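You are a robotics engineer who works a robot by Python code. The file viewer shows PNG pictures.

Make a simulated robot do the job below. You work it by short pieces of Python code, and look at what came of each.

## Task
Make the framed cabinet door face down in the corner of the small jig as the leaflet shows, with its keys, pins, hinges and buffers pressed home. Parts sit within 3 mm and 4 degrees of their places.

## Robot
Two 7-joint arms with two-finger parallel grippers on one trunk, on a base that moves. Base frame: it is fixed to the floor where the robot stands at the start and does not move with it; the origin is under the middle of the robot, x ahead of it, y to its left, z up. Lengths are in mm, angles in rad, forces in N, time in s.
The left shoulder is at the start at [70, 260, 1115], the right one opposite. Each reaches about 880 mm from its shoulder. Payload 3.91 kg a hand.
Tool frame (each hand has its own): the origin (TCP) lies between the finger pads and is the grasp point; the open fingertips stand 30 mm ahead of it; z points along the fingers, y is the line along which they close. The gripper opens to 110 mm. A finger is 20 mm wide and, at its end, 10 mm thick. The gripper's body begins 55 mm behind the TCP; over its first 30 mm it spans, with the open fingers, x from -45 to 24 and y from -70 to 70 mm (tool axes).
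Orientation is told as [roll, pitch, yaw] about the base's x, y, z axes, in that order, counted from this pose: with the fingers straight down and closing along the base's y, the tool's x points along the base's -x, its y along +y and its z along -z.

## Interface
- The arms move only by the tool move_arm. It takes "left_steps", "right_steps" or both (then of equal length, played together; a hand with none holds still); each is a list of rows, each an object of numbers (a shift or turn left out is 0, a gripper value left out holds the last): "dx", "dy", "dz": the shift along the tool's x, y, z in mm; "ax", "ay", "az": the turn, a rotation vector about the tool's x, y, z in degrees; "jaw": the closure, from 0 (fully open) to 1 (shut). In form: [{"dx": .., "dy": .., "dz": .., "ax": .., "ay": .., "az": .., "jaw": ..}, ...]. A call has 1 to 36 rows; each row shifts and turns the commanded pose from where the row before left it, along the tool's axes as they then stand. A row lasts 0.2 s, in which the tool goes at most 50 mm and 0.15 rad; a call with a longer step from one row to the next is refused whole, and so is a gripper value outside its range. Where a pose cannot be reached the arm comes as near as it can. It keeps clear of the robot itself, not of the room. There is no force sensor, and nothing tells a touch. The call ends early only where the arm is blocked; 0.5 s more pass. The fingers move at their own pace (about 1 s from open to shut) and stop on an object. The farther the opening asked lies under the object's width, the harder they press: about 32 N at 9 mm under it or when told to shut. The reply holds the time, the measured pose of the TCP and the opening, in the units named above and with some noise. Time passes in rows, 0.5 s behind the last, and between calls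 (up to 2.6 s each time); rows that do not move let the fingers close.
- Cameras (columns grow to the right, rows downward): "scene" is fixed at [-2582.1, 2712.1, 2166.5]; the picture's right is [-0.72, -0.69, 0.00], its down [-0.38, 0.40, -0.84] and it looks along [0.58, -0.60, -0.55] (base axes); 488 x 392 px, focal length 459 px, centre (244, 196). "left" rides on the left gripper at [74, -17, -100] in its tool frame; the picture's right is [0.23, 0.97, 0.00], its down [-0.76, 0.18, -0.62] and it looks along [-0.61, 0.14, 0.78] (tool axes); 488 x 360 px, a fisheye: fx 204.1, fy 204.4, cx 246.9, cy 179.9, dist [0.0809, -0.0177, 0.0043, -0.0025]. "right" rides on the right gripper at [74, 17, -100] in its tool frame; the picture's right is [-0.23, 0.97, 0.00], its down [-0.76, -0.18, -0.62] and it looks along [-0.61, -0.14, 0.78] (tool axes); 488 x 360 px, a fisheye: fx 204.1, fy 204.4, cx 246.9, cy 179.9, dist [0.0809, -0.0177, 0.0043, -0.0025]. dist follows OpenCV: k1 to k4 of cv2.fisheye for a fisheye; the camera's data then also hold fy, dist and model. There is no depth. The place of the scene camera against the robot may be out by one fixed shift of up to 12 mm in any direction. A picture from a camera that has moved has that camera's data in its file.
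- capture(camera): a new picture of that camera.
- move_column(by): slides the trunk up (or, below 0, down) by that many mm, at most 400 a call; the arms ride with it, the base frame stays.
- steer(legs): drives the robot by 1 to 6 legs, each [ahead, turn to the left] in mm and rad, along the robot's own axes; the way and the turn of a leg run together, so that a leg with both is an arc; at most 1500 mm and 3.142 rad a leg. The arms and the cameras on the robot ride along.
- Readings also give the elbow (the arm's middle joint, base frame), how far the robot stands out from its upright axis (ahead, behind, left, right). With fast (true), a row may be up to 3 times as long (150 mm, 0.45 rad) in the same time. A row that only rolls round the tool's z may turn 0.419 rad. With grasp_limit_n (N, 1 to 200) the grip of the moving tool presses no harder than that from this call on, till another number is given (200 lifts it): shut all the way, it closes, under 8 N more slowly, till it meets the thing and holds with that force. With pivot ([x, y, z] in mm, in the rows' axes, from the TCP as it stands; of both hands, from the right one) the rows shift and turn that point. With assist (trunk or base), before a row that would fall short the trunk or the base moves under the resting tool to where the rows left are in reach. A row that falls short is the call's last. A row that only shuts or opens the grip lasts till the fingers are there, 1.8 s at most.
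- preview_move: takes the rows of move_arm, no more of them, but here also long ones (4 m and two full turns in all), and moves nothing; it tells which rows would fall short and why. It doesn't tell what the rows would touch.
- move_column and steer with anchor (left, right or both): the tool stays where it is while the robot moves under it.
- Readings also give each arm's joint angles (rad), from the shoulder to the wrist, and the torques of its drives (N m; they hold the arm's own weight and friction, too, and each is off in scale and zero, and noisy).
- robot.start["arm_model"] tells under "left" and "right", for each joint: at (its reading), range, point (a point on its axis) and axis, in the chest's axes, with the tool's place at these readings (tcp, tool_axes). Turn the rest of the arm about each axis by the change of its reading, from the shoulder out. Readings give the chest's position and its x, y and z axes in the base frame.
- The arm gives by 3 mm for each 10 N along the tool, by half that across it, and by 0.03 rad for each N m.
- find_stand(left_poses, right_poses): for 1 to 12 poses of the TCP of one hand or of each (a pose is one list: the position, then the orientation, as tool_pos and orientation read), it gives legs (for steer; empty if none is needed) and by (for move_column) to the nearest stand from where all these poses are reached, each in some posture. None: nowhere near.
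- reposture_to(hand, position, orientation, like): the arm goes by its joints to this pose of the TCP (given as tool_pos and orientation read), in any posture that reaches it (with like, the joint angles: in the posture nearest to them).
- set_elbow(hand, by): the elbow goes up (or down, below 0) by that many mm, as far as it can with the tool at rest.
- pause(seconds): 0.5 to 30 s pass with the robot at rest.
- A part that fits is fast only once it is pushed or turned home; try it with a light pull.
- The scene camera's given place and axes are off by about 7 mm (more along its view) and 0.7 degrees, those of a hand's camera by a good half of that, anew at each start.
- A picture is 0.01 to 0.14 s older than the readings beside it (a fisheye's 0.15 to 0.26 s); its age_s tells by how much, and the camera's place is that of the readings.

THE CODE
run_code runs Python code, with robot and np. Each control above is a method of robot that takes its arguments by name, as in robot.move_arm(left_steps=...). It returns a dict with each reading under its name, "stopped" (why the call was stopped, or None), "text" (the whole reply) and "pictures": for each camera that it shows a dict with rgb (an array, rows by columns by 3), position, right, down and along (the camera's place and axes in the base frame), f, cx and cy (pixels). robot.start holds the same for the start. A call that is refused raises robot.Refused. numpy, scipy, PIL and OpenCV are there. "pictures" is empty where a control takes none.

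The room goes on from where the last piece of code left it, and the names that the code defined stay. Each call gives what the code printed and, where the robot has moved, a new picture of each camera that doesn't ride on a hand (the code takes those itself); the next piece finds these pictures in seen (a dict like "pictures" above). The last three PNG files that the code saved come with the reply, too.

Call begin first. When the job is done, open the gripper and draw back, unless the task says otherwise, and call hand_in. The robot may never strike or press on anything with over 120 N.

Request:
begin()

```text
The code runs in /workdir/runs/start0.
clock: 0.0
left_tool_pos: [324.1, 467.6, 1116.0]
left_orientation: [0.0, 0.001, -0.001]
left_grip_width: 110.4
left_joint angles: [0.106, 2.428, 0.079, 2.155, -1.154, 0.794, 2.321]
left_joint torques: [6.11, 12.27, 5.21, -5.21, 0.03, 0.02, 0.06]
left_elbow: [69.8, 505.6, 1402.5]
right_tool_pos: [312.7, 48.9, 1088.2]
right_orientation: [0.001, 0.0, -0.001]
right_grip_width: 109.6
right_joint angles: [2.206, -0.101, -1.335, 1.934, -1.459, 0.641, -2.562]
right_joint torques: [20.13, 4.66, 7.95, -3.82, 0.26, -0.03, -0.04]
right_elbow: [368.7, -191.1, 1342.1]
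trunk travel left (down, up): [-625.0, 315.0]
robot x, y, heading: [-1.4, 0.6, 0.001]
stands out: [450.0, 284.0, 587.0, 323.0]
chest position: [-0.1, 0.3, 1114.5]
chest axes: [[1.0, 0.0, -0.0001], [0.0, 1.0, -0.0002], [0.0001, 0.0002, 1.0]]
at 0 s; pictures: scene
```

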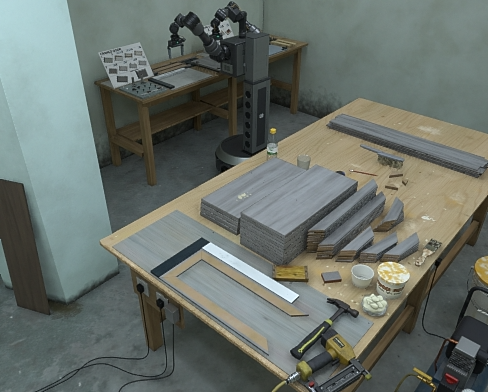

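```python
from PIL import Image
import json
print({k:(v if k not in('pictures',) else list(v.keys())) for k,v in robot.start.items()})
def sv(p,name,scale=2):
    im=Image.fromarray(p['rgb']); im=im.resize((int(im.width*scale),int(im.height*scale)),Image.LANCZOS); im.save(name)
for c in ['left','right']:
    r=robot.capture(camera=c)
    p=r['pictures'][c]
    print({k:v for k,v in p.items() if k!='rgb'})
    sv(p,c+'.png')
p=robot.start['pictures']['scene']
Image.fromarray(p['rgb'][0:200,70:330]).resize((1300,1000),Image.LANCZOS).save('sc.png')
```

```text
{'stopped': None, 'text': 'clock: 0.0\nleft_tool_pos: [324.1, 467.6, 1116.0]\nleft_orientation: [0.0, 0.001, -0.001]\nleft_grip_width: 110.4\nleft_joint angles: [0.106, 2.428, 0.079, 2.155, -1.154, 0.794, 2.321]\nleft_joint torques: [6.11, 12.27, 5.21, -5.21, 0.03, 0.02, 0.06]\nleft_elbow: [69.8, 505.6, 1402.5]\nright_tool_pos: [312.7, 48.9, 1088.2]\nright_orientation: [0.001, 0.0, -0.001]\nright_grip_width: 109.6\nright_joint angles: [2.206, -0.101, -1.335, 1.934, -1.459, 0.641, -2.562]\nright_joint torques: [20.13, 4.66, 7.95, -3.82, 0.26, -0.03, -0.04]\nright_elbow: [368.7, -191.1, 1342.1]\ntrunk travel left (down, up): [-625.0, 315.0]\nrobot x, y, heading: [-1.4, 0.6, 0.001]\nstands out: [450.0, 284.0, 587.0, 323.0]\nchest position: [-0.1, 0.3, 1114.5]\nchest axes: [[1.0, 0.0, -0.0001], [0.0, 1.0, -0.0002], [0.0001, 0.0002, 1.0]]', 'clock': 0.0, 'left_tool_pos': [324.1, 467.6, 1116.0], 'left_orientation': [0.0, 0.001, -0.001], 'left_grip_width': 110.4, 'left_joint angles': [0.106, 2.428, 0.079, 2.155, -1.154, 0.794, 2.321], 'left_joint torques': [6.11, 12.27, 5.21, -5.21, 0.03, 0.02, 0.06], 'left_elbow': [69.8, 505.6, 1402.5], 'right_tool_pos': [312.7, 48.9, 1088.2], 'right_orientation': [0.001, 0.0, -0.001], 'right_grip_width':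 109.6, 'right_joint angles': [2.206, -0.101, -1.335, 1.934, -1.459, 0.641, -2.562], 'right_joint torques': [20.13, 4.66, 7.95, -3.82, 0.26, -0.03, -0.04], 'right_elbow': [368.7, -191.1, 1342.1], 'trunk travel left (down, up)': [-625.0, 315.0], 'robot x, y, heading': [-1.4, 0.6, 0.001], 'stands out': [450.0, 284.0, 587.0, 323.0], 'chest position': [-0.1, 0.3, 1114.5], 'chest axes': [[1.0, 0.0, -0.0001], [0.0, 1.0, -0.0002], [0.0001, 0.0002, 1.0]], 'pictures': ['scene', 'right', 'left'], 'arm_model': {'left': {'at': [0.10629, 2.42758, 0.07924, 2.15566, -1.15401, 0.79465, 2.32042], 'range': [[-1.15192, 2.96706], [-0.40143, 2.56563], [-2.56563, 2.56563], [0.03491, 2.51327], [-1.46608, 1.46608], [-2.00713, 2.00713], [-3.00197, 3.00197]], 'point': [[69.9, 187.5, 0.1], [69.9, 259.9, 0.1], [60.8, 334.2, 85.5], [70.1, 505.8, 289.5], [285.9, 426.2, 245.7], [323.6, 466.7, 191.4], [323.6, 466.7, 136.4]], 'axis': [[0.0, -1.0, -0.0002], [0.9943, 0.0, 0.1063], [0.0803, -0.6546, -0.7517], [0.1482, 0.7536, -0.6405], [-0.4773, -0.5127, -0.7137], [-0.732, 0.6813, 0.0001], [0.0, -0.0001, 1.0]], 'slides': [False, False, False, False, False, False, False], 'tcp': [323.6, 466.7, 1.4], 'tool_axes': [[-1.0, -0.0001, 0.0], [-0.0001, 1.0, 0.0001], [0.0, 0.0001, -1.0]]}, 'right': {'at': [2.20557, -0.10158, -1.33535, 1.93417, -1.45997, 0.64036, -2.56302], 'range': [[-1.15192, 2.96706], [-0.40143, 2.56563], [-2.56563, 2.56563], [0.03491, 2.51327], [-1.46608, 1.46608], [-2.00713, 2.00713], [-3.00197, 3.00197]], 'point': [[69.9, -188.0, 0.0], [69.9, -260.4, 0.0], [160.8, -248.9, 67.0], [366.2, -192.1, 227.3], [273.7, 23.0, 225.3], [312.5, 48.3, 163.1], [312.5, 48.4, 108.1]], 'axis': [[0.0, -1.0, -0.0002], [0.5931, 0.0002, -0.8051], [0.801, 0.1013, 0.5901], [-0.5577, -0.2323, 0.7969], [0.6713, 0.4384,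 0.5976], [-0.5469, 0.8372, 0.0001], [0.0001, 0.0002, -1.0]], 'slides': [False, False, False, False, False, False, False], 'tcp': [312.5, 48.4, -26.9], 'tool_axes': [[-1.0, 0.0, -0.0001], [0.0, 1.0, 0.0002], [0.0001, 0.0002, -1.0]]}}}
{'position': array([ 252.1,  450.7, 1216.8]), 'right': array([-2.250e-01,  9.743e-01, -7.000e-04]), 'down': array([0.7623, 0.1765, 0.6227]), 'along': array([ 0.6069,  0.1396, -0.7824]), 'f': 204.1, 'cx': 246.9, 'cy': 179.9, 'fy': 204.4, 'dist': array([ 0.0809, -0.0177,  0.0043, -0.0025]), 'model': 'fisheye', 'age_s': 0.169}
{'position': array([ 240.9,   66.3, 1189.3]), 'right': array([ 2.268e-01,  9.740e-01, -3.000e-04]), 'down': array([ 0.762 , -0.1773,  0.6228]), 'along': array([ 0.6066, -0.1415, -0.7823]), 'f': 204.1, 'cx': 246.9, 'cy': 179.9, 'fy': 204.4, 'dist': array([ 0.0809, -0.0177,  0.0043, -0.0025]), 'model': 'fisheye', 'age_s': 0.229}
at 0 s; pictures: left.png, right.png, sc.png
```

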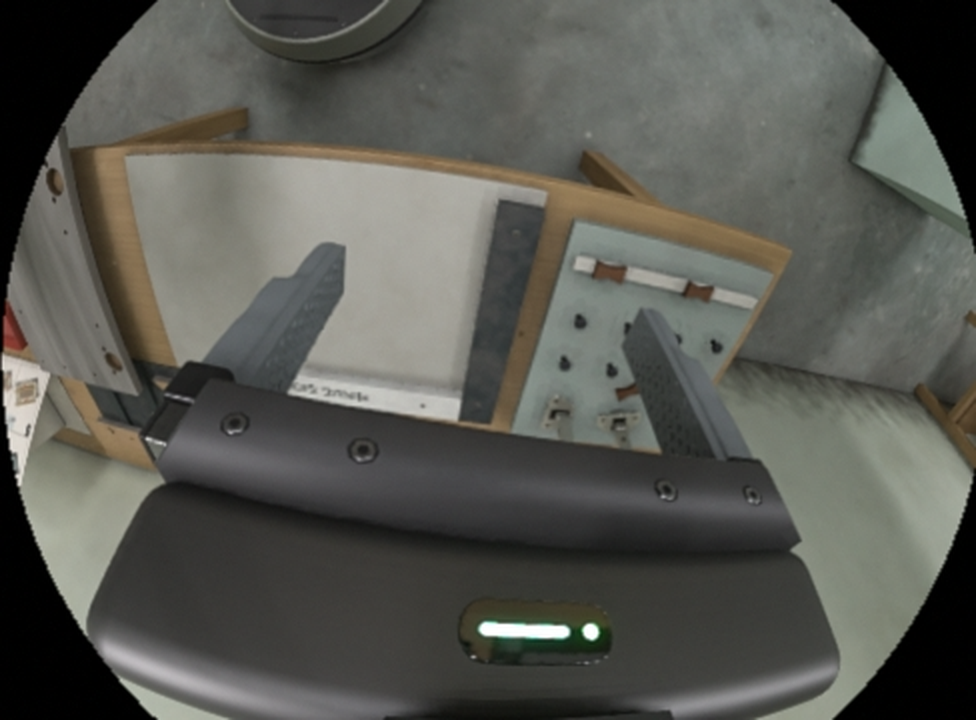

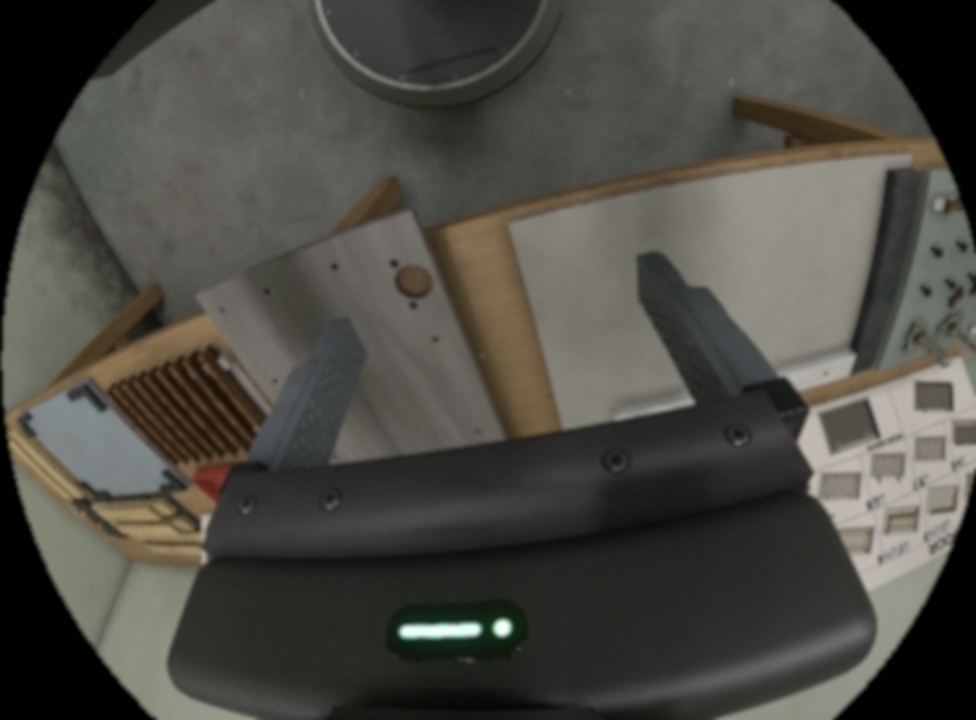

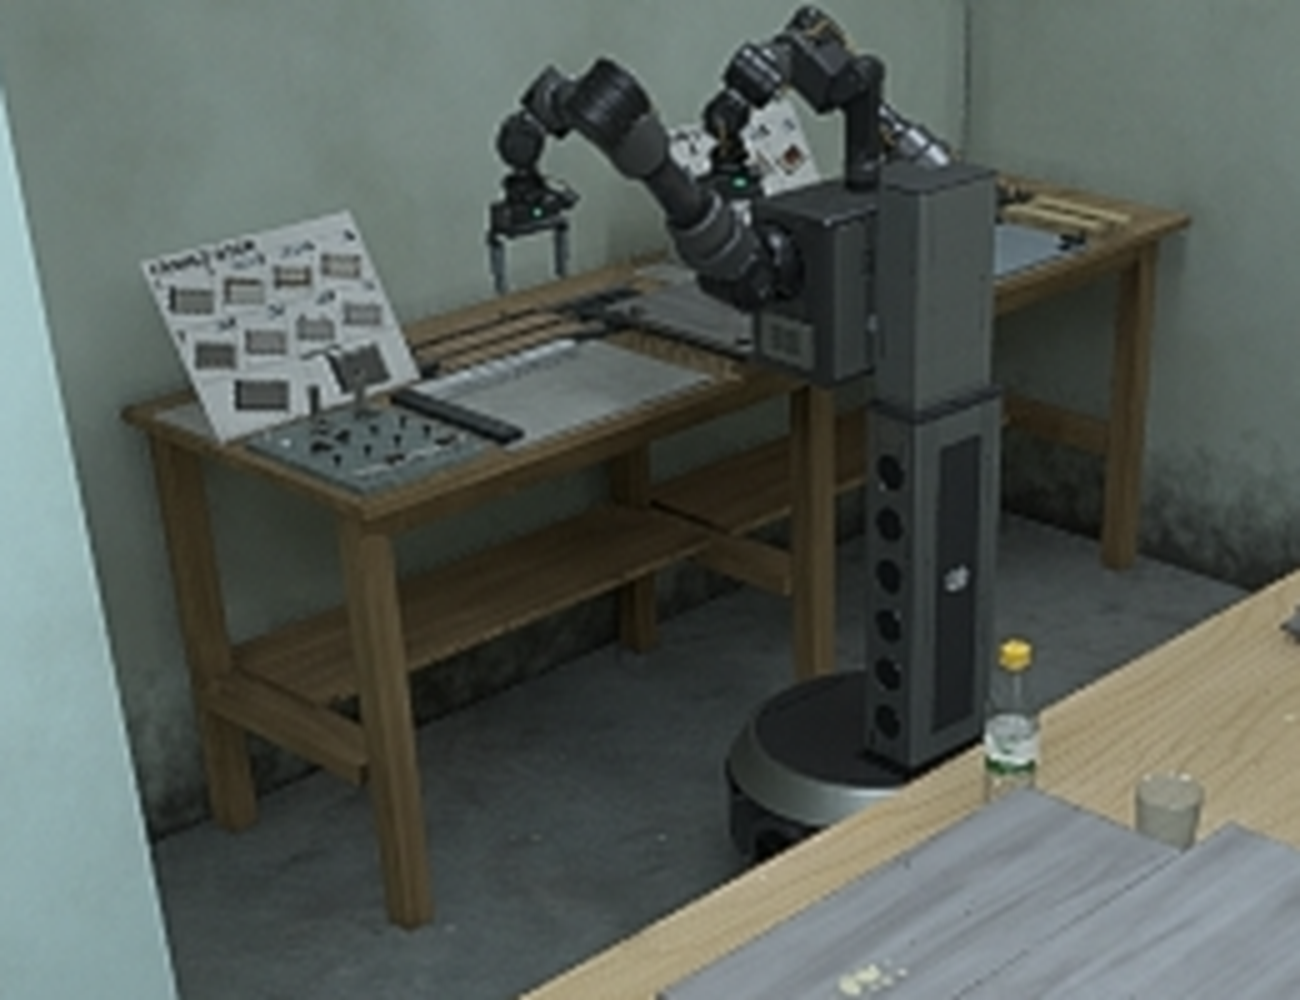

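```python
import time, cv2, os
src='''
import numpy as np, cv2
from PIL import Image, ImageDraw
from scipy.spatial.transform import Rotation as Rot
R0=np.diag([-1.,1,-1])
def RofO(o): return Rot.from_euler('xyz',o).as_matrix()@R0
def OofR(R): return Rot.from_matrix(R@R0).as_euler('xyz')
def rpy(r=0,p=0,y=0): return RofO(np.radians([r,p,y]))
def proj(p,P):
    P=np.asarray(P,float); d=P-p['position']
    x=d@p['right'];y=d@p['down'];z=d@p['along']
    if p.get('model')=='fisheye':
        r=np.hypot(x,y)+1e-12; th=np.arctan2(r,z); k=p['dist']
        td=th*(1+k[0]*th**2+k[1]*th**4+k[2]*th**6+k[3]*th**8)
        td=np.where(th>1.45,10,td)
        return np.stack([p['cx']+p['f']*td*x/r,p['cy']+p['fy']*td*y/r],-1)
    return np.stack([p['cx']+p['f']*x/z,p['cy']+p['f']*y/z],-1)
def ray(p,u,v):
    if p.get('model')=='fisheye':
        a=(u-p['cx'])/p['f'];b=(v-p['cy'])/p['fy'];td=np.hypot(a,b)+1e-12;k=p['dist'];th=td
        for i in range(20): th=td/(1+k[0]*th**2+k[1]*th**4+k[2]*th**6+k[3]*th**8)
        d=np.sin(th)*(a*p['right']+b*p['down'])/td+np.cos(th)*p['along']
    else:
        d=(u-p['cx'])/p['f']*p['right']+(v-p['cy'])/p['f']*p['down']+p['along']
    return d/np.linalg.norm(d)
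def onz(p,u,v,z):
    d=ray(p,u,v);return p['position']+d*(z-p['position'][2])/d[2]
def tri(obs):
    A=np.zeros((3,3));b=np.zeros(3);L=[]
    for p,u,v in obs:
        d=ray(p,u,v);M=np.eye(3)-np.outer(d,d);A+=M;b+=M@p['position'];L.append((M,p['position']))
    X=np.linalg.solve(A,b);return X,[round(float(np.linalg.norm(M@(X-c))),2) for M,c in L]
def sample(p,P):
    uv=proj(p,P).astype(np.float32)
    return cv2.remap(p['rgb'],uv[...,0],uv[...,1],cv2.INTER_CUBIC)
def ortho(p,x0,x1,y0,y1,z,s=2,grid=50,name=None,gain=1,marks=None):
    # up=+x, left=+y
    xs=x1-(np.arange(int((x1-x0)*s))+.5)/s; ys=y1-(np.arange(int((y1-y0)*s))+.5)/s
    X,Y=np.meshgrid(xs,ys,indexing='ij')
    a=sample(p,np.stack([X,Y,np.full_like(X,z)],-1))
    a=np.clip(a.astype(float)*gain,0,255).astype(np.uint8)
    im=Image.fromarray(a)
    if grid:
        d=ImageDraw.Draw(im,'RGBA')
        for x in np.arange(np.ceil(x0/grid)*grid,x1,grid):
            r=(x1-x)*s;d.line([(0,r),(im.width,r)],fill=(0,255,255,60));d.text((2,r+1),str(int(x)),fill=(255,255,0))
        for y in np.arange(np.ceil(y0/grid)*grid,y1,grid):
            c=(y1-y)*s;d.line([(c,0),(c,im.height)],fill=(0,255,255,60));d.text((c+2,2),str(int(y)),fill=(255,255,0))
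    if marks is not None:
        d=ImageDraw.Draw(im,'RGBA')
        for m in marks:
            c=(y1-m[1])*s;r=(x1-m[0])*s;d.line([(c-5,r),(c+5,r)],fill=(255,0,0));d.line([(c,r-5),(c,r+5)],fill=(255,0,0))
    if name: im.save(name)
    return im
def look(p,target,fov=40,size=(1000,800),up=(0,0,1),name=None,gain=1):
    a=np.array(target,float)-p['position'];a/=np.linalg.norm(a)
    r=np.cross(a,up);r/=np.linalg.norm(r);dn=np.cross(a,r)
    f=size[0]/2/np.tan(np.radians(fov/2))
    U,V=np.meshgrid(np.arange(size[0])-size[0]/2,np.arange(size[1])-size[1]/2)
    P=p['position']+(a[None,None]*f+U[...,None]*r+V[...,None]*dn)
    img=sample(p,P); img=np.clip(img.astype(float)*gain,0,255).astype(np.uint8)
    if name: Image.fromarray(img).save(name)
    return dict(rgb=img,position=p['position'],right=r,down=dn,along=a,f=f,cx=size[0]/2,cy=size[1]/2)
def sv(p,name,scale=2,flip=False):
    im=Image.fromarray(p['rgb']); im=im.resize((int(im.width*scale),int(im.height*scale)),Image.LANCZOS)
    if flip: im=im.rotate(180)
    im.save(name)
'''
open('h.py','w').write(src); exec(src)
np.set_printoptions(precision=2,suppress=True,linewidth=150)
S=robot.start['pictures']['scene']
def sp(u,v): return (70+u/5-.5+.1,v/5-.5+.1)
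for z in (750,800,850,900):
    print(z,[onz(S,*sp(u,v),z) for u,v in [(365,517),(125,412),(1190,215),(222,440),(420,378)]])
print(onz(S,*sp(415,925),0),onz(S,*sp(240,830),0))
PL=robot.start['pictures']['left'];PR=robot.start['pictures']['right']
print(tri([(PL,545/2,192/2),(PR,912/2,153/2)]),tri([(PL,125/2,155/2),(PR,509/2,222/2)]))
```

```text
750 [array([464.22, 739.09, 750.  ]), array([1190.2 ,  744.13,  750.  ]), array([  610.36, -1649.2 ,   750.  ]), array([939.45, 702.48, 750.  ]), array([957.98, 260.86, 750.  ])]
800 [array([356.69, 808.73, 800.  ]), array([1057.04,  813.6 ,  800.  ]), array([  497.68, -1495.26,   800.  ]), array([815.14, 773.42, 800.  ]), array([833.02, 347.39, 800.  ])]
850 [array([249.16, 878.38, 850.  ]), array([923.89, 883.06, 850.  ]), array([  384.99, -1341.31,   850.  ]), array([690.84, 844.36, 850.  ]), array([708.06, 433.91, 850.  ])]
900 [array([141.63, 948.02, 900.  ]), array([790.73, 952.53, 900.  ]), array([  272.3 , -1187.36,   900.  ]), array([566.54, 915.29, 900.  ]), array([583.11, 520.44, 900.  ])]
[424.41 769.47   0.  ] [945.32 793.73   0.  ]
(array([346.06, 523.28, 819.21]), [0.19, 0.19]) (array([368.15,  50.76, 821.3 ]), [1.87, 1.87])
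at 0 s; pictures: none, as the robot has not moved
```

```python
src2='''
LAST={}
def upd(r):
    for k,v in r.items():
        if k not in('pictures','text'): LAST[k]=v
    return r
def pose(h): return np.array(LAST[h+'_tool_pos'],float),RofO(LAST[h+'_orientation'])
def st(h=None):
    for hh in ([h] if h else ['left','right']):
        print(hh,np.array(LAST[hh+'_tool_pos']),np.degrees(LAST[hh+'_orientation']),'w',LAST[hh+'_grip_width'],'q',np.array(LAST[hh+'_joint angles']),'t',LAST['clock'])
def mkrows(p0,Ra,p1,Rb,step=40,astep=0.12,n=None,jaw=None):
    rv=Rot.from_matrix(Ra.T@Rb).as_rotvec(); d=np.array(p1,float)-p0
    if n is None: n=max(1,int(np.ceil(np.linalg.norm(d)/step)),int(np.ceil(np.linalg.norm(rv)/astep)))
    rows=[];R=Ra.copy()
    for i in range(n):
        t=R.T@d/n;a=np.degrees(rv/n)
        row=dict(dx=float(t[0]),dy=float(t[1]),dz=float(t[2]),ax=float(a[0]),ay=float(a[1]),az=float(a[2]))
        if jaw is not None: row['jaw']=float(jaw)
        rows.append(row);R=R@Rot.from_rotvec(rv/n).as_matrix()
    return rows
def run(h,rows,**kw):
    r=None
    for i in range(0,len(rows),36):
        r=upd(robot.move_arm(**{h+'_steps':rows[i:i+36]},**kw))
        if r['stopped']: print('STOPPED',r['stopped']);break
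    return r
def goto(h,p=None,R=None,step=40,astep=0.12,jaw=None,quiet=False,**kw):
    p0,Ra=pose(h)
    r=run(h,mkrows(p0,Ra,p0 if p is None else p,Ra if R is None else R,step,astep,jaw=jaw),**kw)
    if not quiet: st(h)
    return r
def prev(h,p=None,R=None):
    p0,Ra=pose(h)
    r=robot.preview_move(**{h+'_steps':mkrows(p0,Ra,p0 if p is None else p,Ra if R is None else R,45,0.14)[:36]})
    return r['text']
def cap(h):
    r=robot.capture(camera=h);upd(r);return r['pictures'][h]
'''
open('h2.py','w').write(src2); exec(src2)
upd(robot.start)
r=robot.capture(camera='left');print(r.keys());print(r['text'])
print(prev('left',[520,600,1130],rpy(0,-65,0)))
```

```text
dict_keys(['stopped', 'text', 'taken', 'pictures'])
taken
every row is in reach
at 0 s; pictures: scene
```

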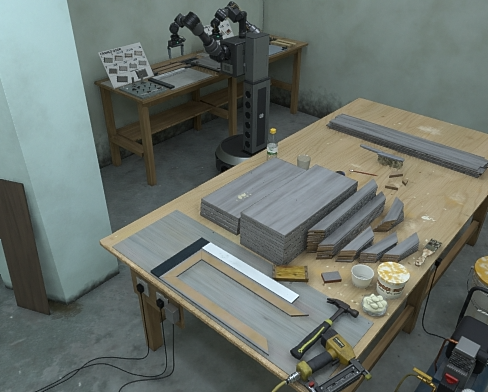

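```python
goto('left',[520,600,1130],rpy(0,-65,0))
p=cap('left');sv(p,'a.png',2,True)
print(p['position'])
look(p,[830,600,960],70,name='b.png');
```

```text
left [ 519.   601.  1130.9] [  0.29 -65.03  -0.06] w 110.4 q [ 0.68  1.76 -0.36  1.9  -0.74 -0.08  1.87] t 2.5
[ 398.6  582.9 1107.3]
at 3 s; pictures: scene, a.png, b.png
```

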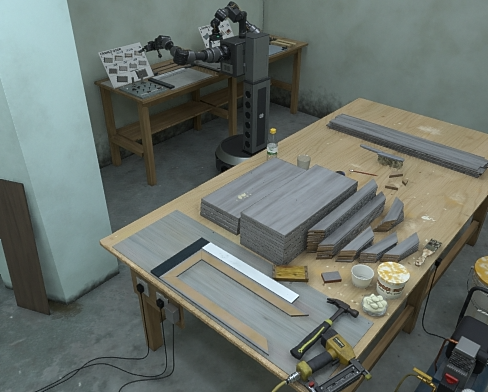

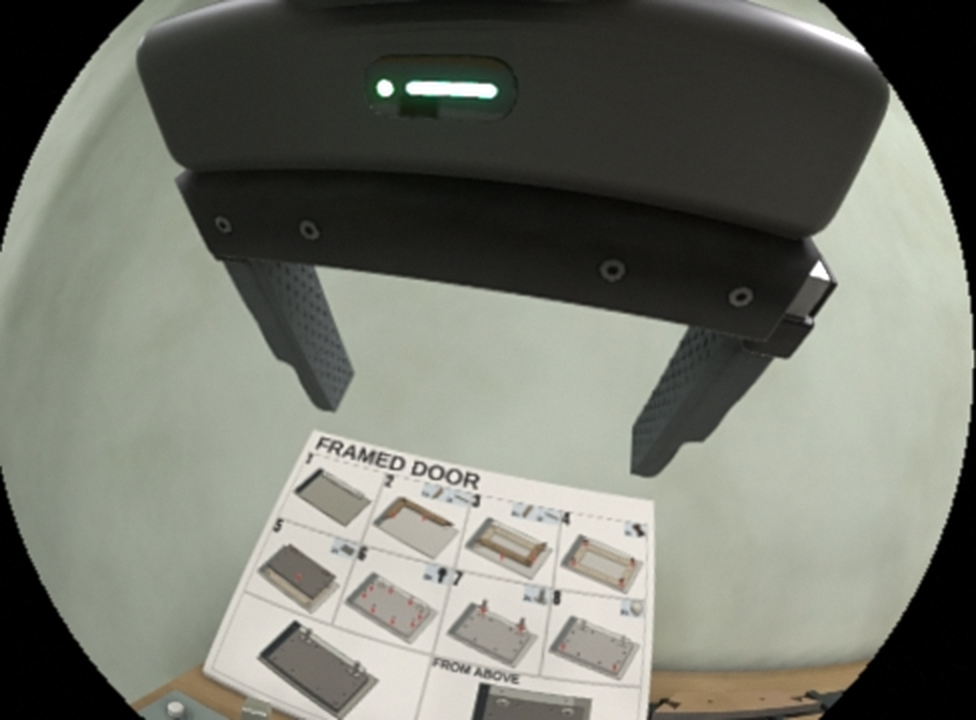

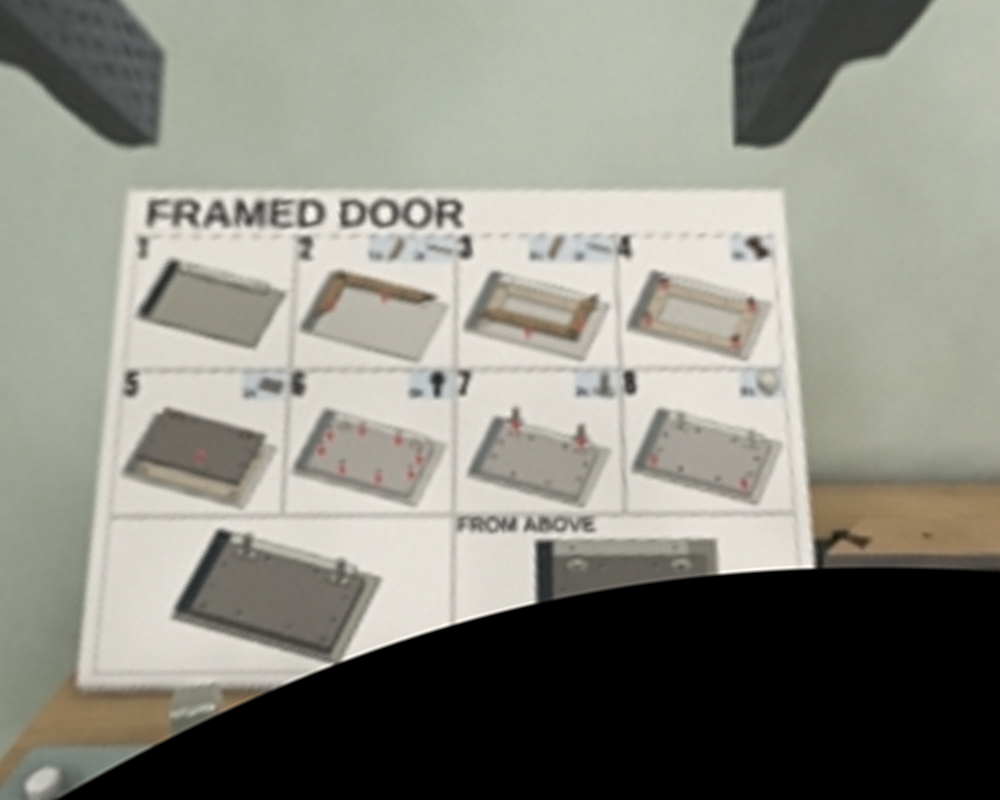

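```python
def fl(x,y,s=2): return (487.5-x/s, 359.5-y/s)
P1=p
for a,b in [((315,430),(140,265)),((654,501),(345,210)),((203,668),(222,440))]:
    print(tri([(P1,*fl(*a)),(S,*sp(*b))]))
goto('left',[600,600,1080],rpy(0,-45,0))
p=cap('left');sv(p,'a.png',2,True);P2=p
look(p,[800,620,960],80,name='b.png');
```

```text
(array([ 869.96,  839.16, 1091.64]), [5.01, 5.01])
(array([ 926.76,  403.14, 1088.19]), [3.77, 3.77])
(array([712.79, 829.8 , 837.52]), [3.58, 3.58])
left [ 600.6  598.7 1080.4] [  0.   -44.92  -0.17] w 110.4 q [ 1.5   1.2  -0.8   1.38 -1.46 -0.26  1.61] t 3.9
at 4 s; pictures: scene, a.png, b.png
```

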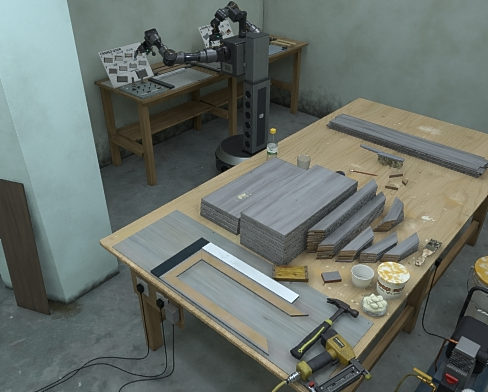

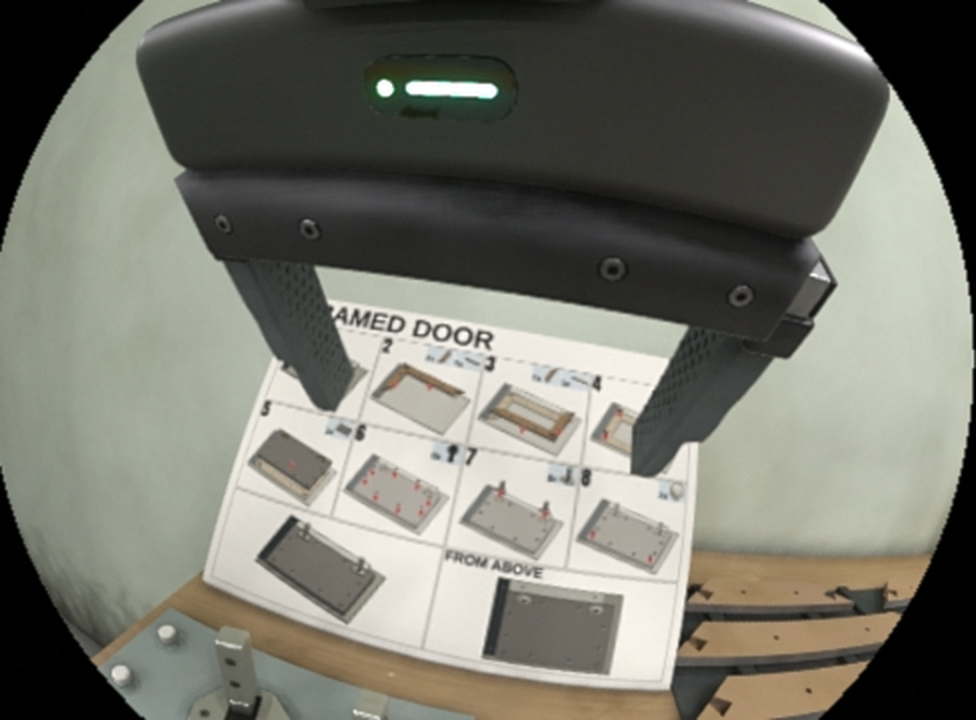

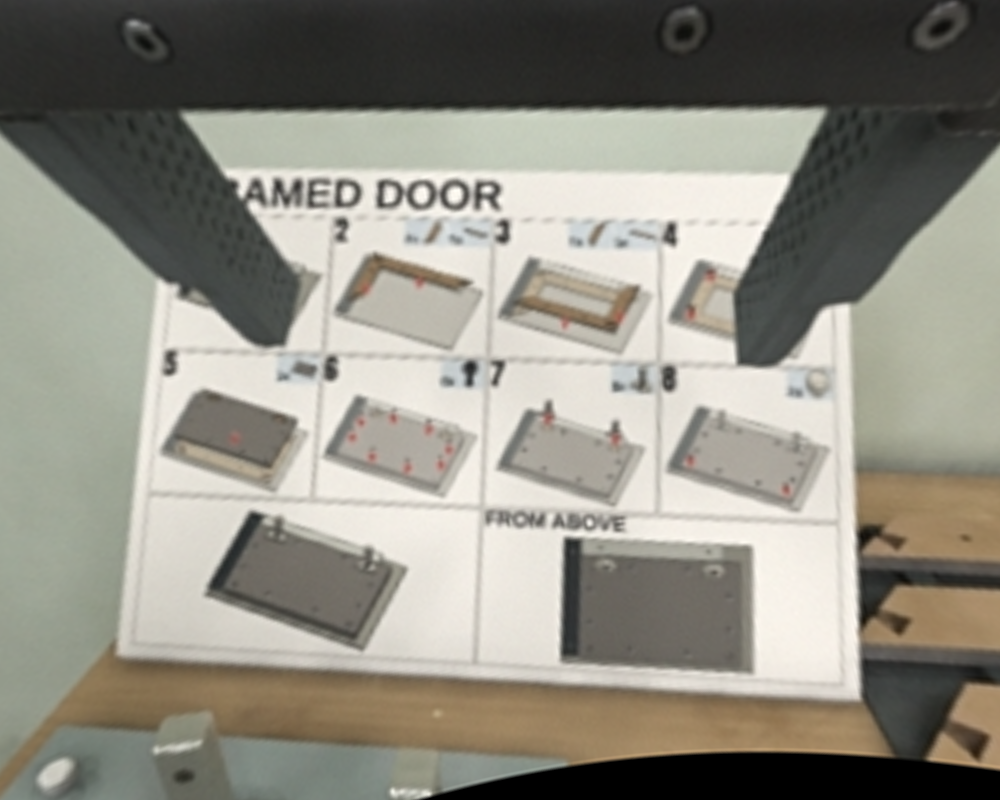

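```python
A=tri([(P1,*fl(203,668)),(P2,*fl(204,578)),(S,*sp(222,440))]);print(A)
B=tri([(P1,*fl(654,501)),(S,*sp(345,210))]);
C=tri([(P1,*fl(315,430)),(S,*sp(140,265))]);
D=tri([(P2,*fl(671,690)),(S,*sp(420,378))]);print(D)
pts=np.array([A[0],B[0],C[0],D[0]]);lc=pts.mean(0);ln=np.linalg.svd(pts-lc)[2][2];ln*=-np.sign(ln[0]);print(lc,ln,(pts-lc)@ln)
lr=np.cross(-ln,[0,0,1]);lr/=np.linalg.norm(lr);lu=np.cross(lr,-ln);print(lr,lu)
def leafimg(p,name,u0=-230,u1=230,v0=-160,v1=160,s=3):
    U,V=np.meshgrid(u0+np.arange(int((u1-u0)*s))/s,v1-np.arange(int((v1-v0)*s))/s)
    Image.fromarray(sample(p,lc+U[...,None]*lr+V[...,None]*lu)).save(name)
leafimg(P2,'a.png')
RL=np.stack([-lu,-lr,-ln],1);print(np.linalg.det(RL),np.degrees(OofR(RL)))
def lpose(u,v,d=80): return lc+u*lr+v*lu+d*ln
for u,v in [(-60,110),(60,110),(150,110),(-150,30)]:
    print(lpose(u,v),prev('left',lpose(u,v),RL))
```

```text
(array([710.51, 829.26, 836.26]), [1.49, 4.69, 5.92])
(array([709.65, 431.34, 849.04]), [1.21, 1.21])
[804.22 625.72 966.28] [-0.79 -0.05  0.61] [-14.51 -12.35  13.22  13.64]
[ 0.06 -1.    0.  ] [0.6  0.04 0.8 ]
1.0 [ -0.   -52.69   3.57]
[ 803.52  685.8  1102.26] left hand would fall short: row 5 (row 5: joint 3 at its end (1 is at the shoulder); short by 40.0 mm and 0.035 rad; no clear posture reaches the last pose from here; it does with the base 100.0 mm ahead and 0.0 to the left and the trunk moved by 150.0; with assist the robot looks for a place from which the rows are in reach)
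[ 811.    566.03 1102.26] every row is in reach
[ 816.61  476.21 1102.26] every row is in reach
[ 749.52  772.6  1038.64] left hand would fall short: row 5, 6 (row 5: joint 3 at its end (1 is at the shoulder); short by 7.0 mm and 0.0 rad; no clear posture reaches the last pose from here; it does with the base 200.0 mm ahead and 0.0 to the left; with assist the robot looks for a place from which the rows are in reach)
at 4 s; pictures: scene, a.png
```

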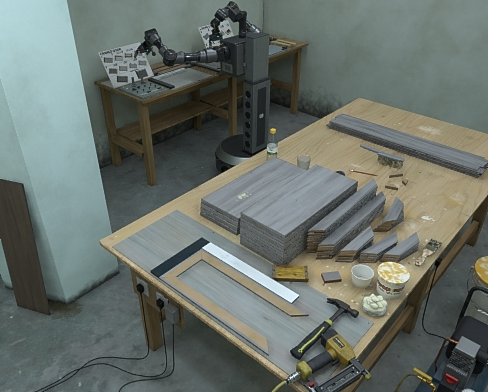

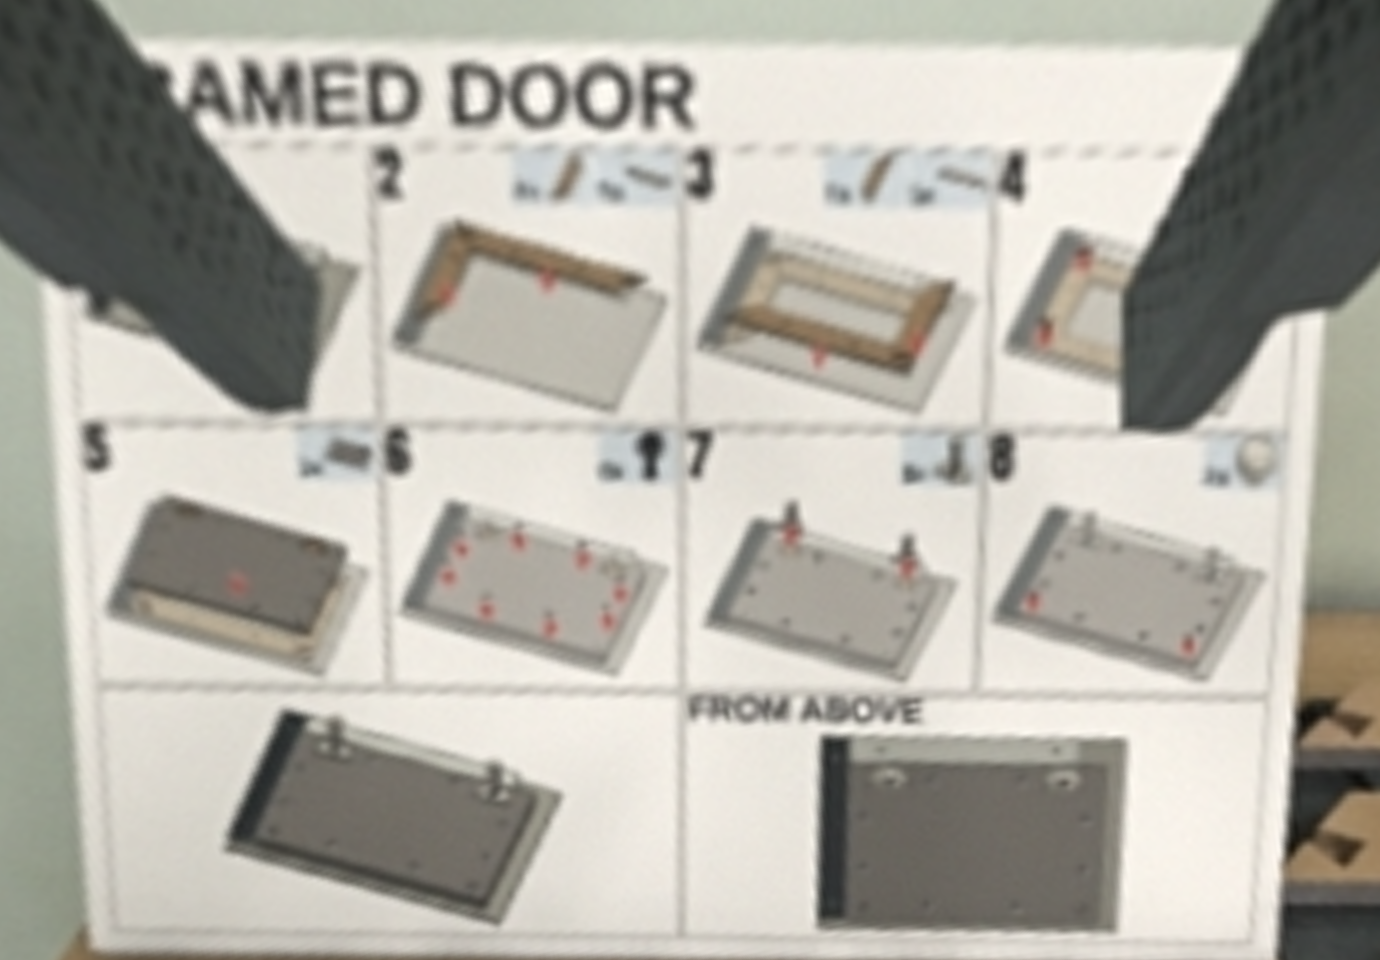

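```python
LP=[]
for u,v in [(-30,60),(110,60)]:
    t=prev('left',lpose(u,v,90),RL);print(t)
    if 'every' in t:
        goto('left',lpose(u,v,90),RL,step=30)
        p=cap('left');LP.append(p)
        leafimg(p,f'l{len(LP)}.png')
```

```text
every row is in reach
left [ 766.6  653.2 1068.1] [ -0.8  -52.94   4.24] w 110.4 q [ 1.84  0.7  -1.92  0.28 -0.77  0.46  1.51] t 6.0
every row is in reach
left [ 776.   513.6 1067. ] [  0.4  -52.6    3.27] w 110.4 q [ 1.84  0.84 -1.65  1.02 -0.87 -0.13  1.78] t 7.4
at 7 s; pictures: scene, l1.png, l2.png
```

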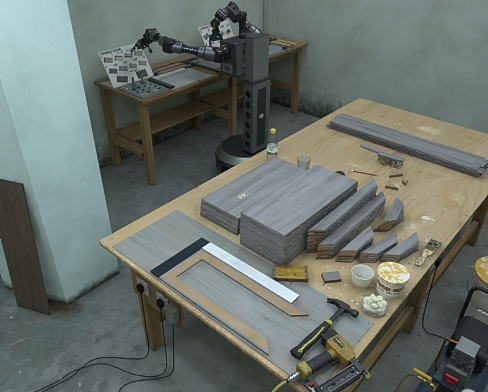

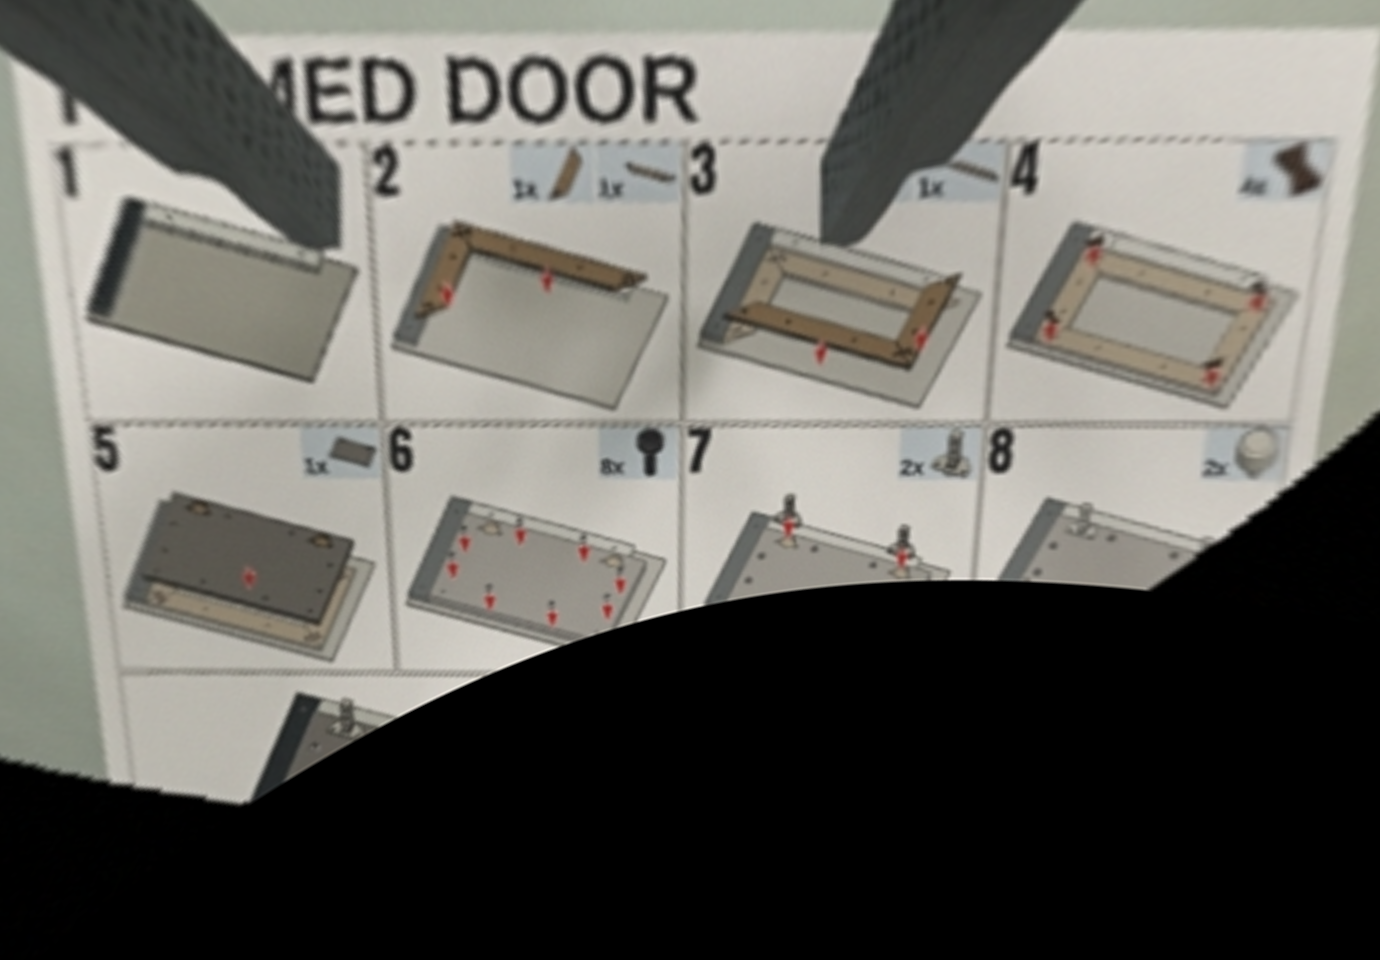

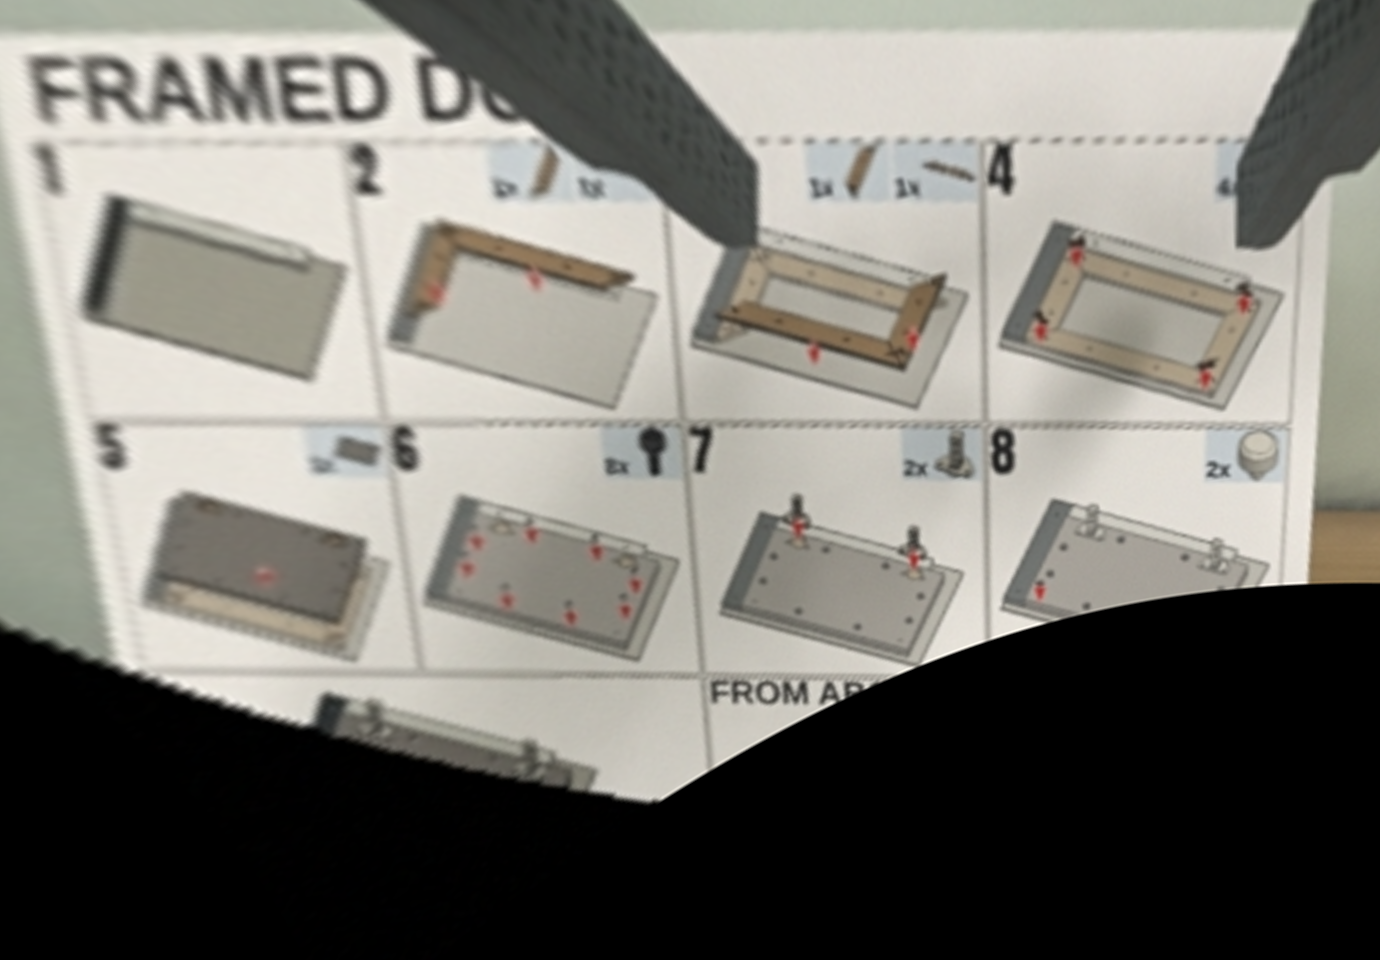

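```python
RL2=rpy(0,-40,3)
for u,v in [(110,-40),(-60,-40)]:
    q=lpose(u,v,100)
    t=prev('left',q,RL2);print(q,t)
    if 'every' in t:
        goto('left',q,RL2,step=30)
        p=cap('left');LP.append(p)
        leafimg(p,f'l{len(LP)}.png',u-130,u+130,-170,30,5)
```

```text
[707.5  509.47 995.08] every row is in reach
left [706.7 509.1 995.4] [  0.11 -39.94   3.09] w 110.4 q [ 1.8   0.95 -1.67  1.25 -1.04 -0.14  1.9 ] t 8.7
[696.9  679.14 995.08] every row is in reach
left [699.  679.2 995.8] [ -0.06 -39.82   2.81] w 110.4 q [ 1.81  0.85 -1.86  0.46 -0.97  0.37  1.39] t 10.4
at 10 s; pictures: scene, l3.png, l4.png
```

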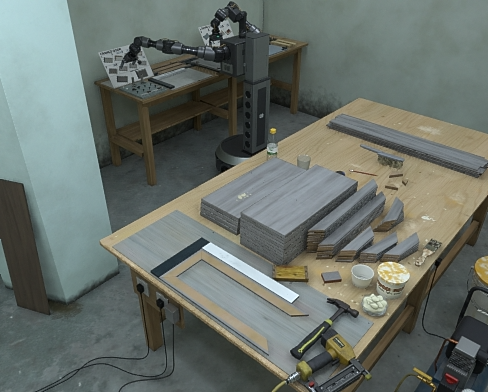

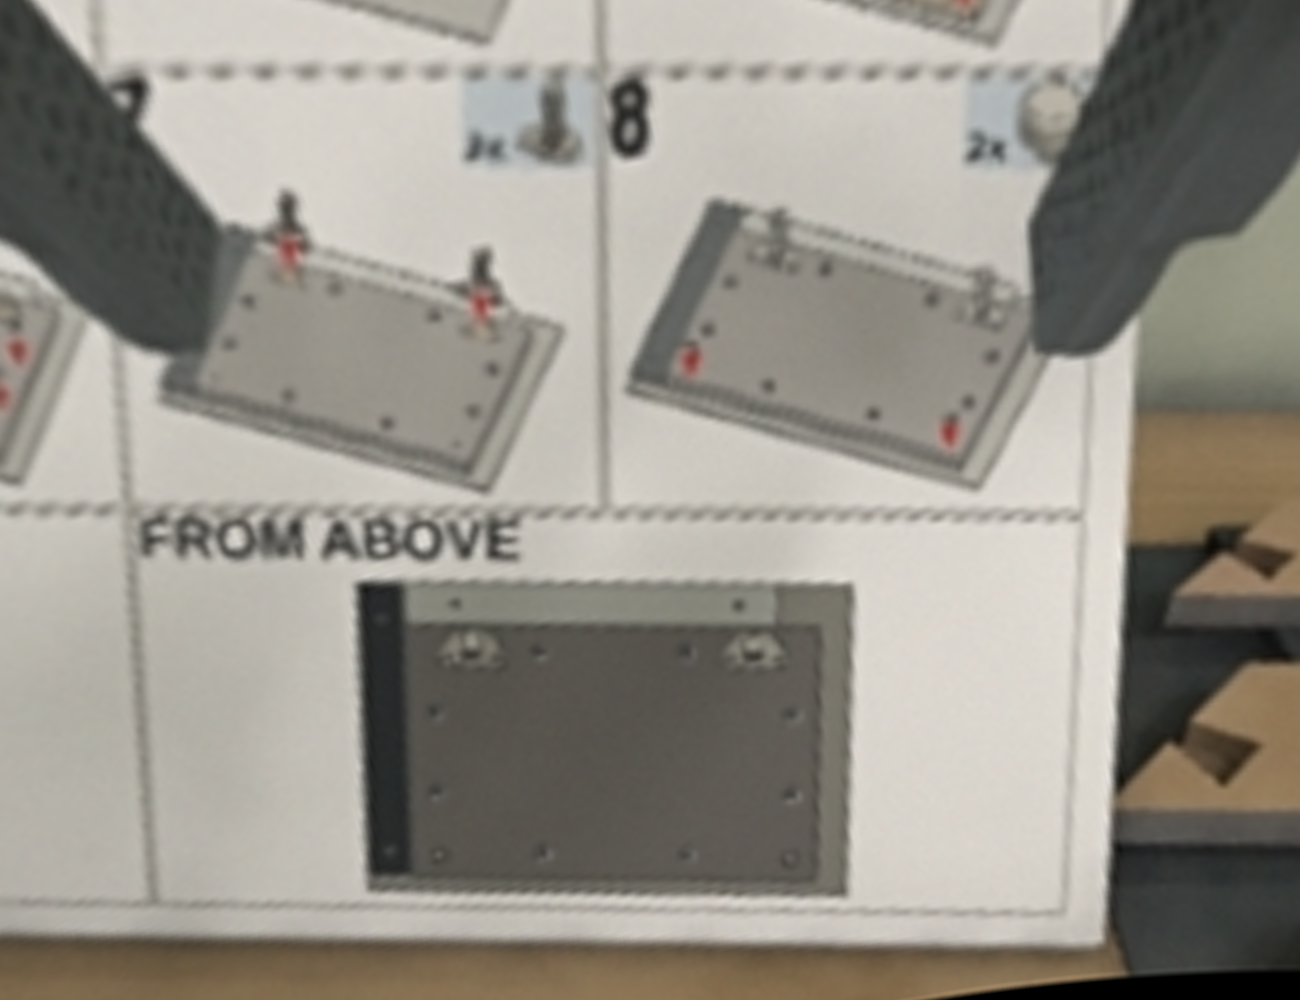

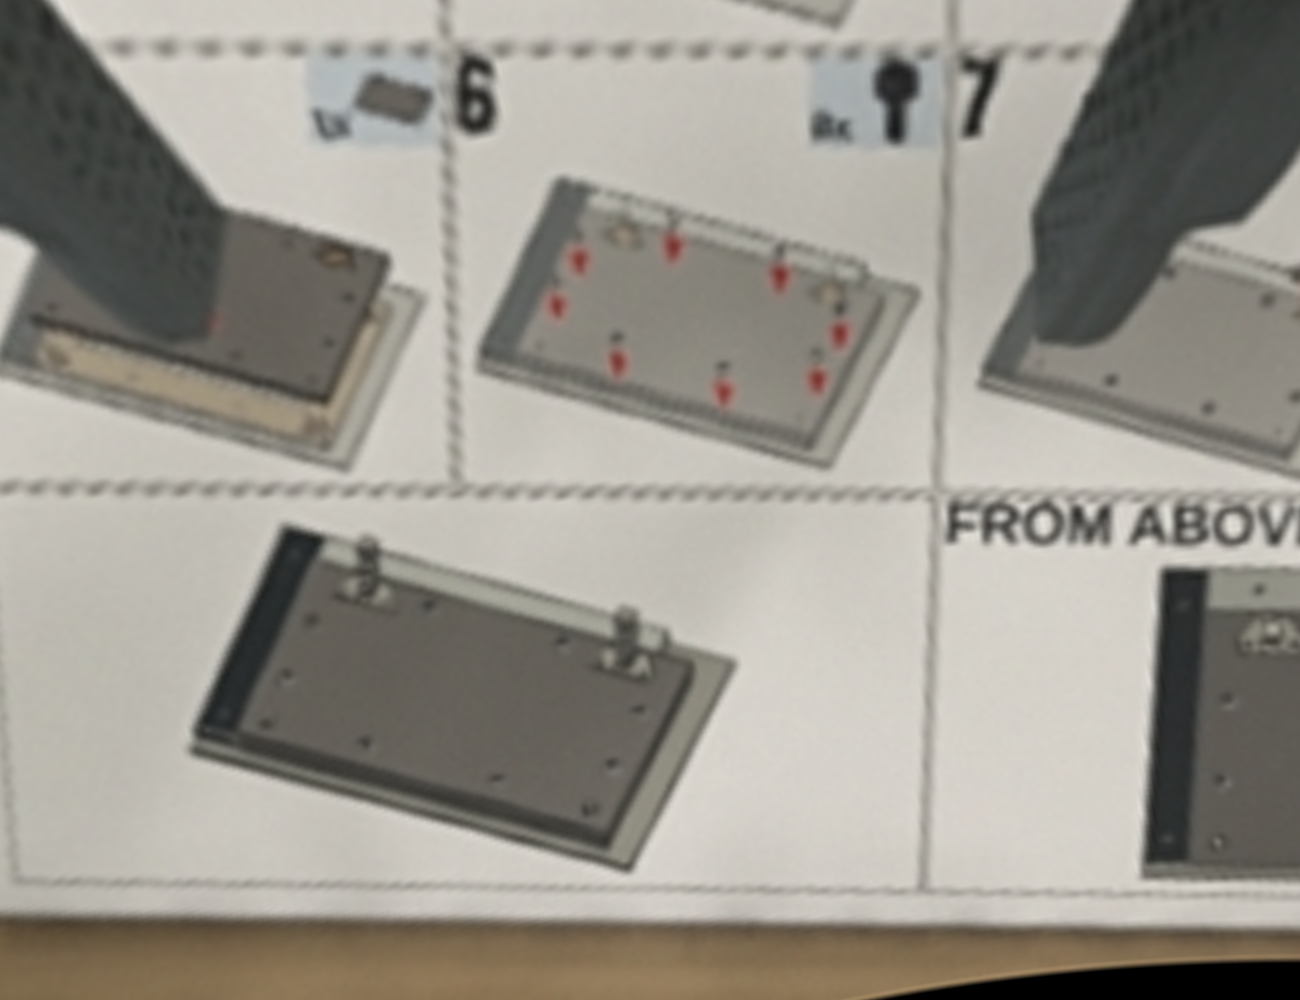

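```python
SV={}
goto('left',[600,660,1020],rpy(0,-20,0),step=30)
q=[540,660,980]
print(prev('left',q,rpy(0,10,0)))
goto('left',q,rpy(0,10,0),step=30)
p=cap('left');SV['tray1']=p
sv(p,'a.png',2,True)
ortho(p,320,720,480,860,825,3,name='b.png');
```

```text
left [ 601.   660.1 1019.3] [ -0.23 -20.28   0.06] w 110.4 q [ 2.05  0.89 -2.08  0.65 -1.38  0.38  1.34] t 11.7
left hand would fall short: row 2, 3, 4 (row 2: joint 3 at its end (1 is at the shoulder); short by 8.0 mm and 0.07 rad; another posture of the arm reaches the last pose; with assist the robot looks for a place from which the rows are in reach)
left [ 574.2  658.9 1005.1] [-0.06 -8.48  0.06] w 110.4 q [ 2.02  0.71 -2.56  0.47 -1.41  0.8   1.28] t 12.7
at 13 s; pictures: scene, a.png, b.png
```

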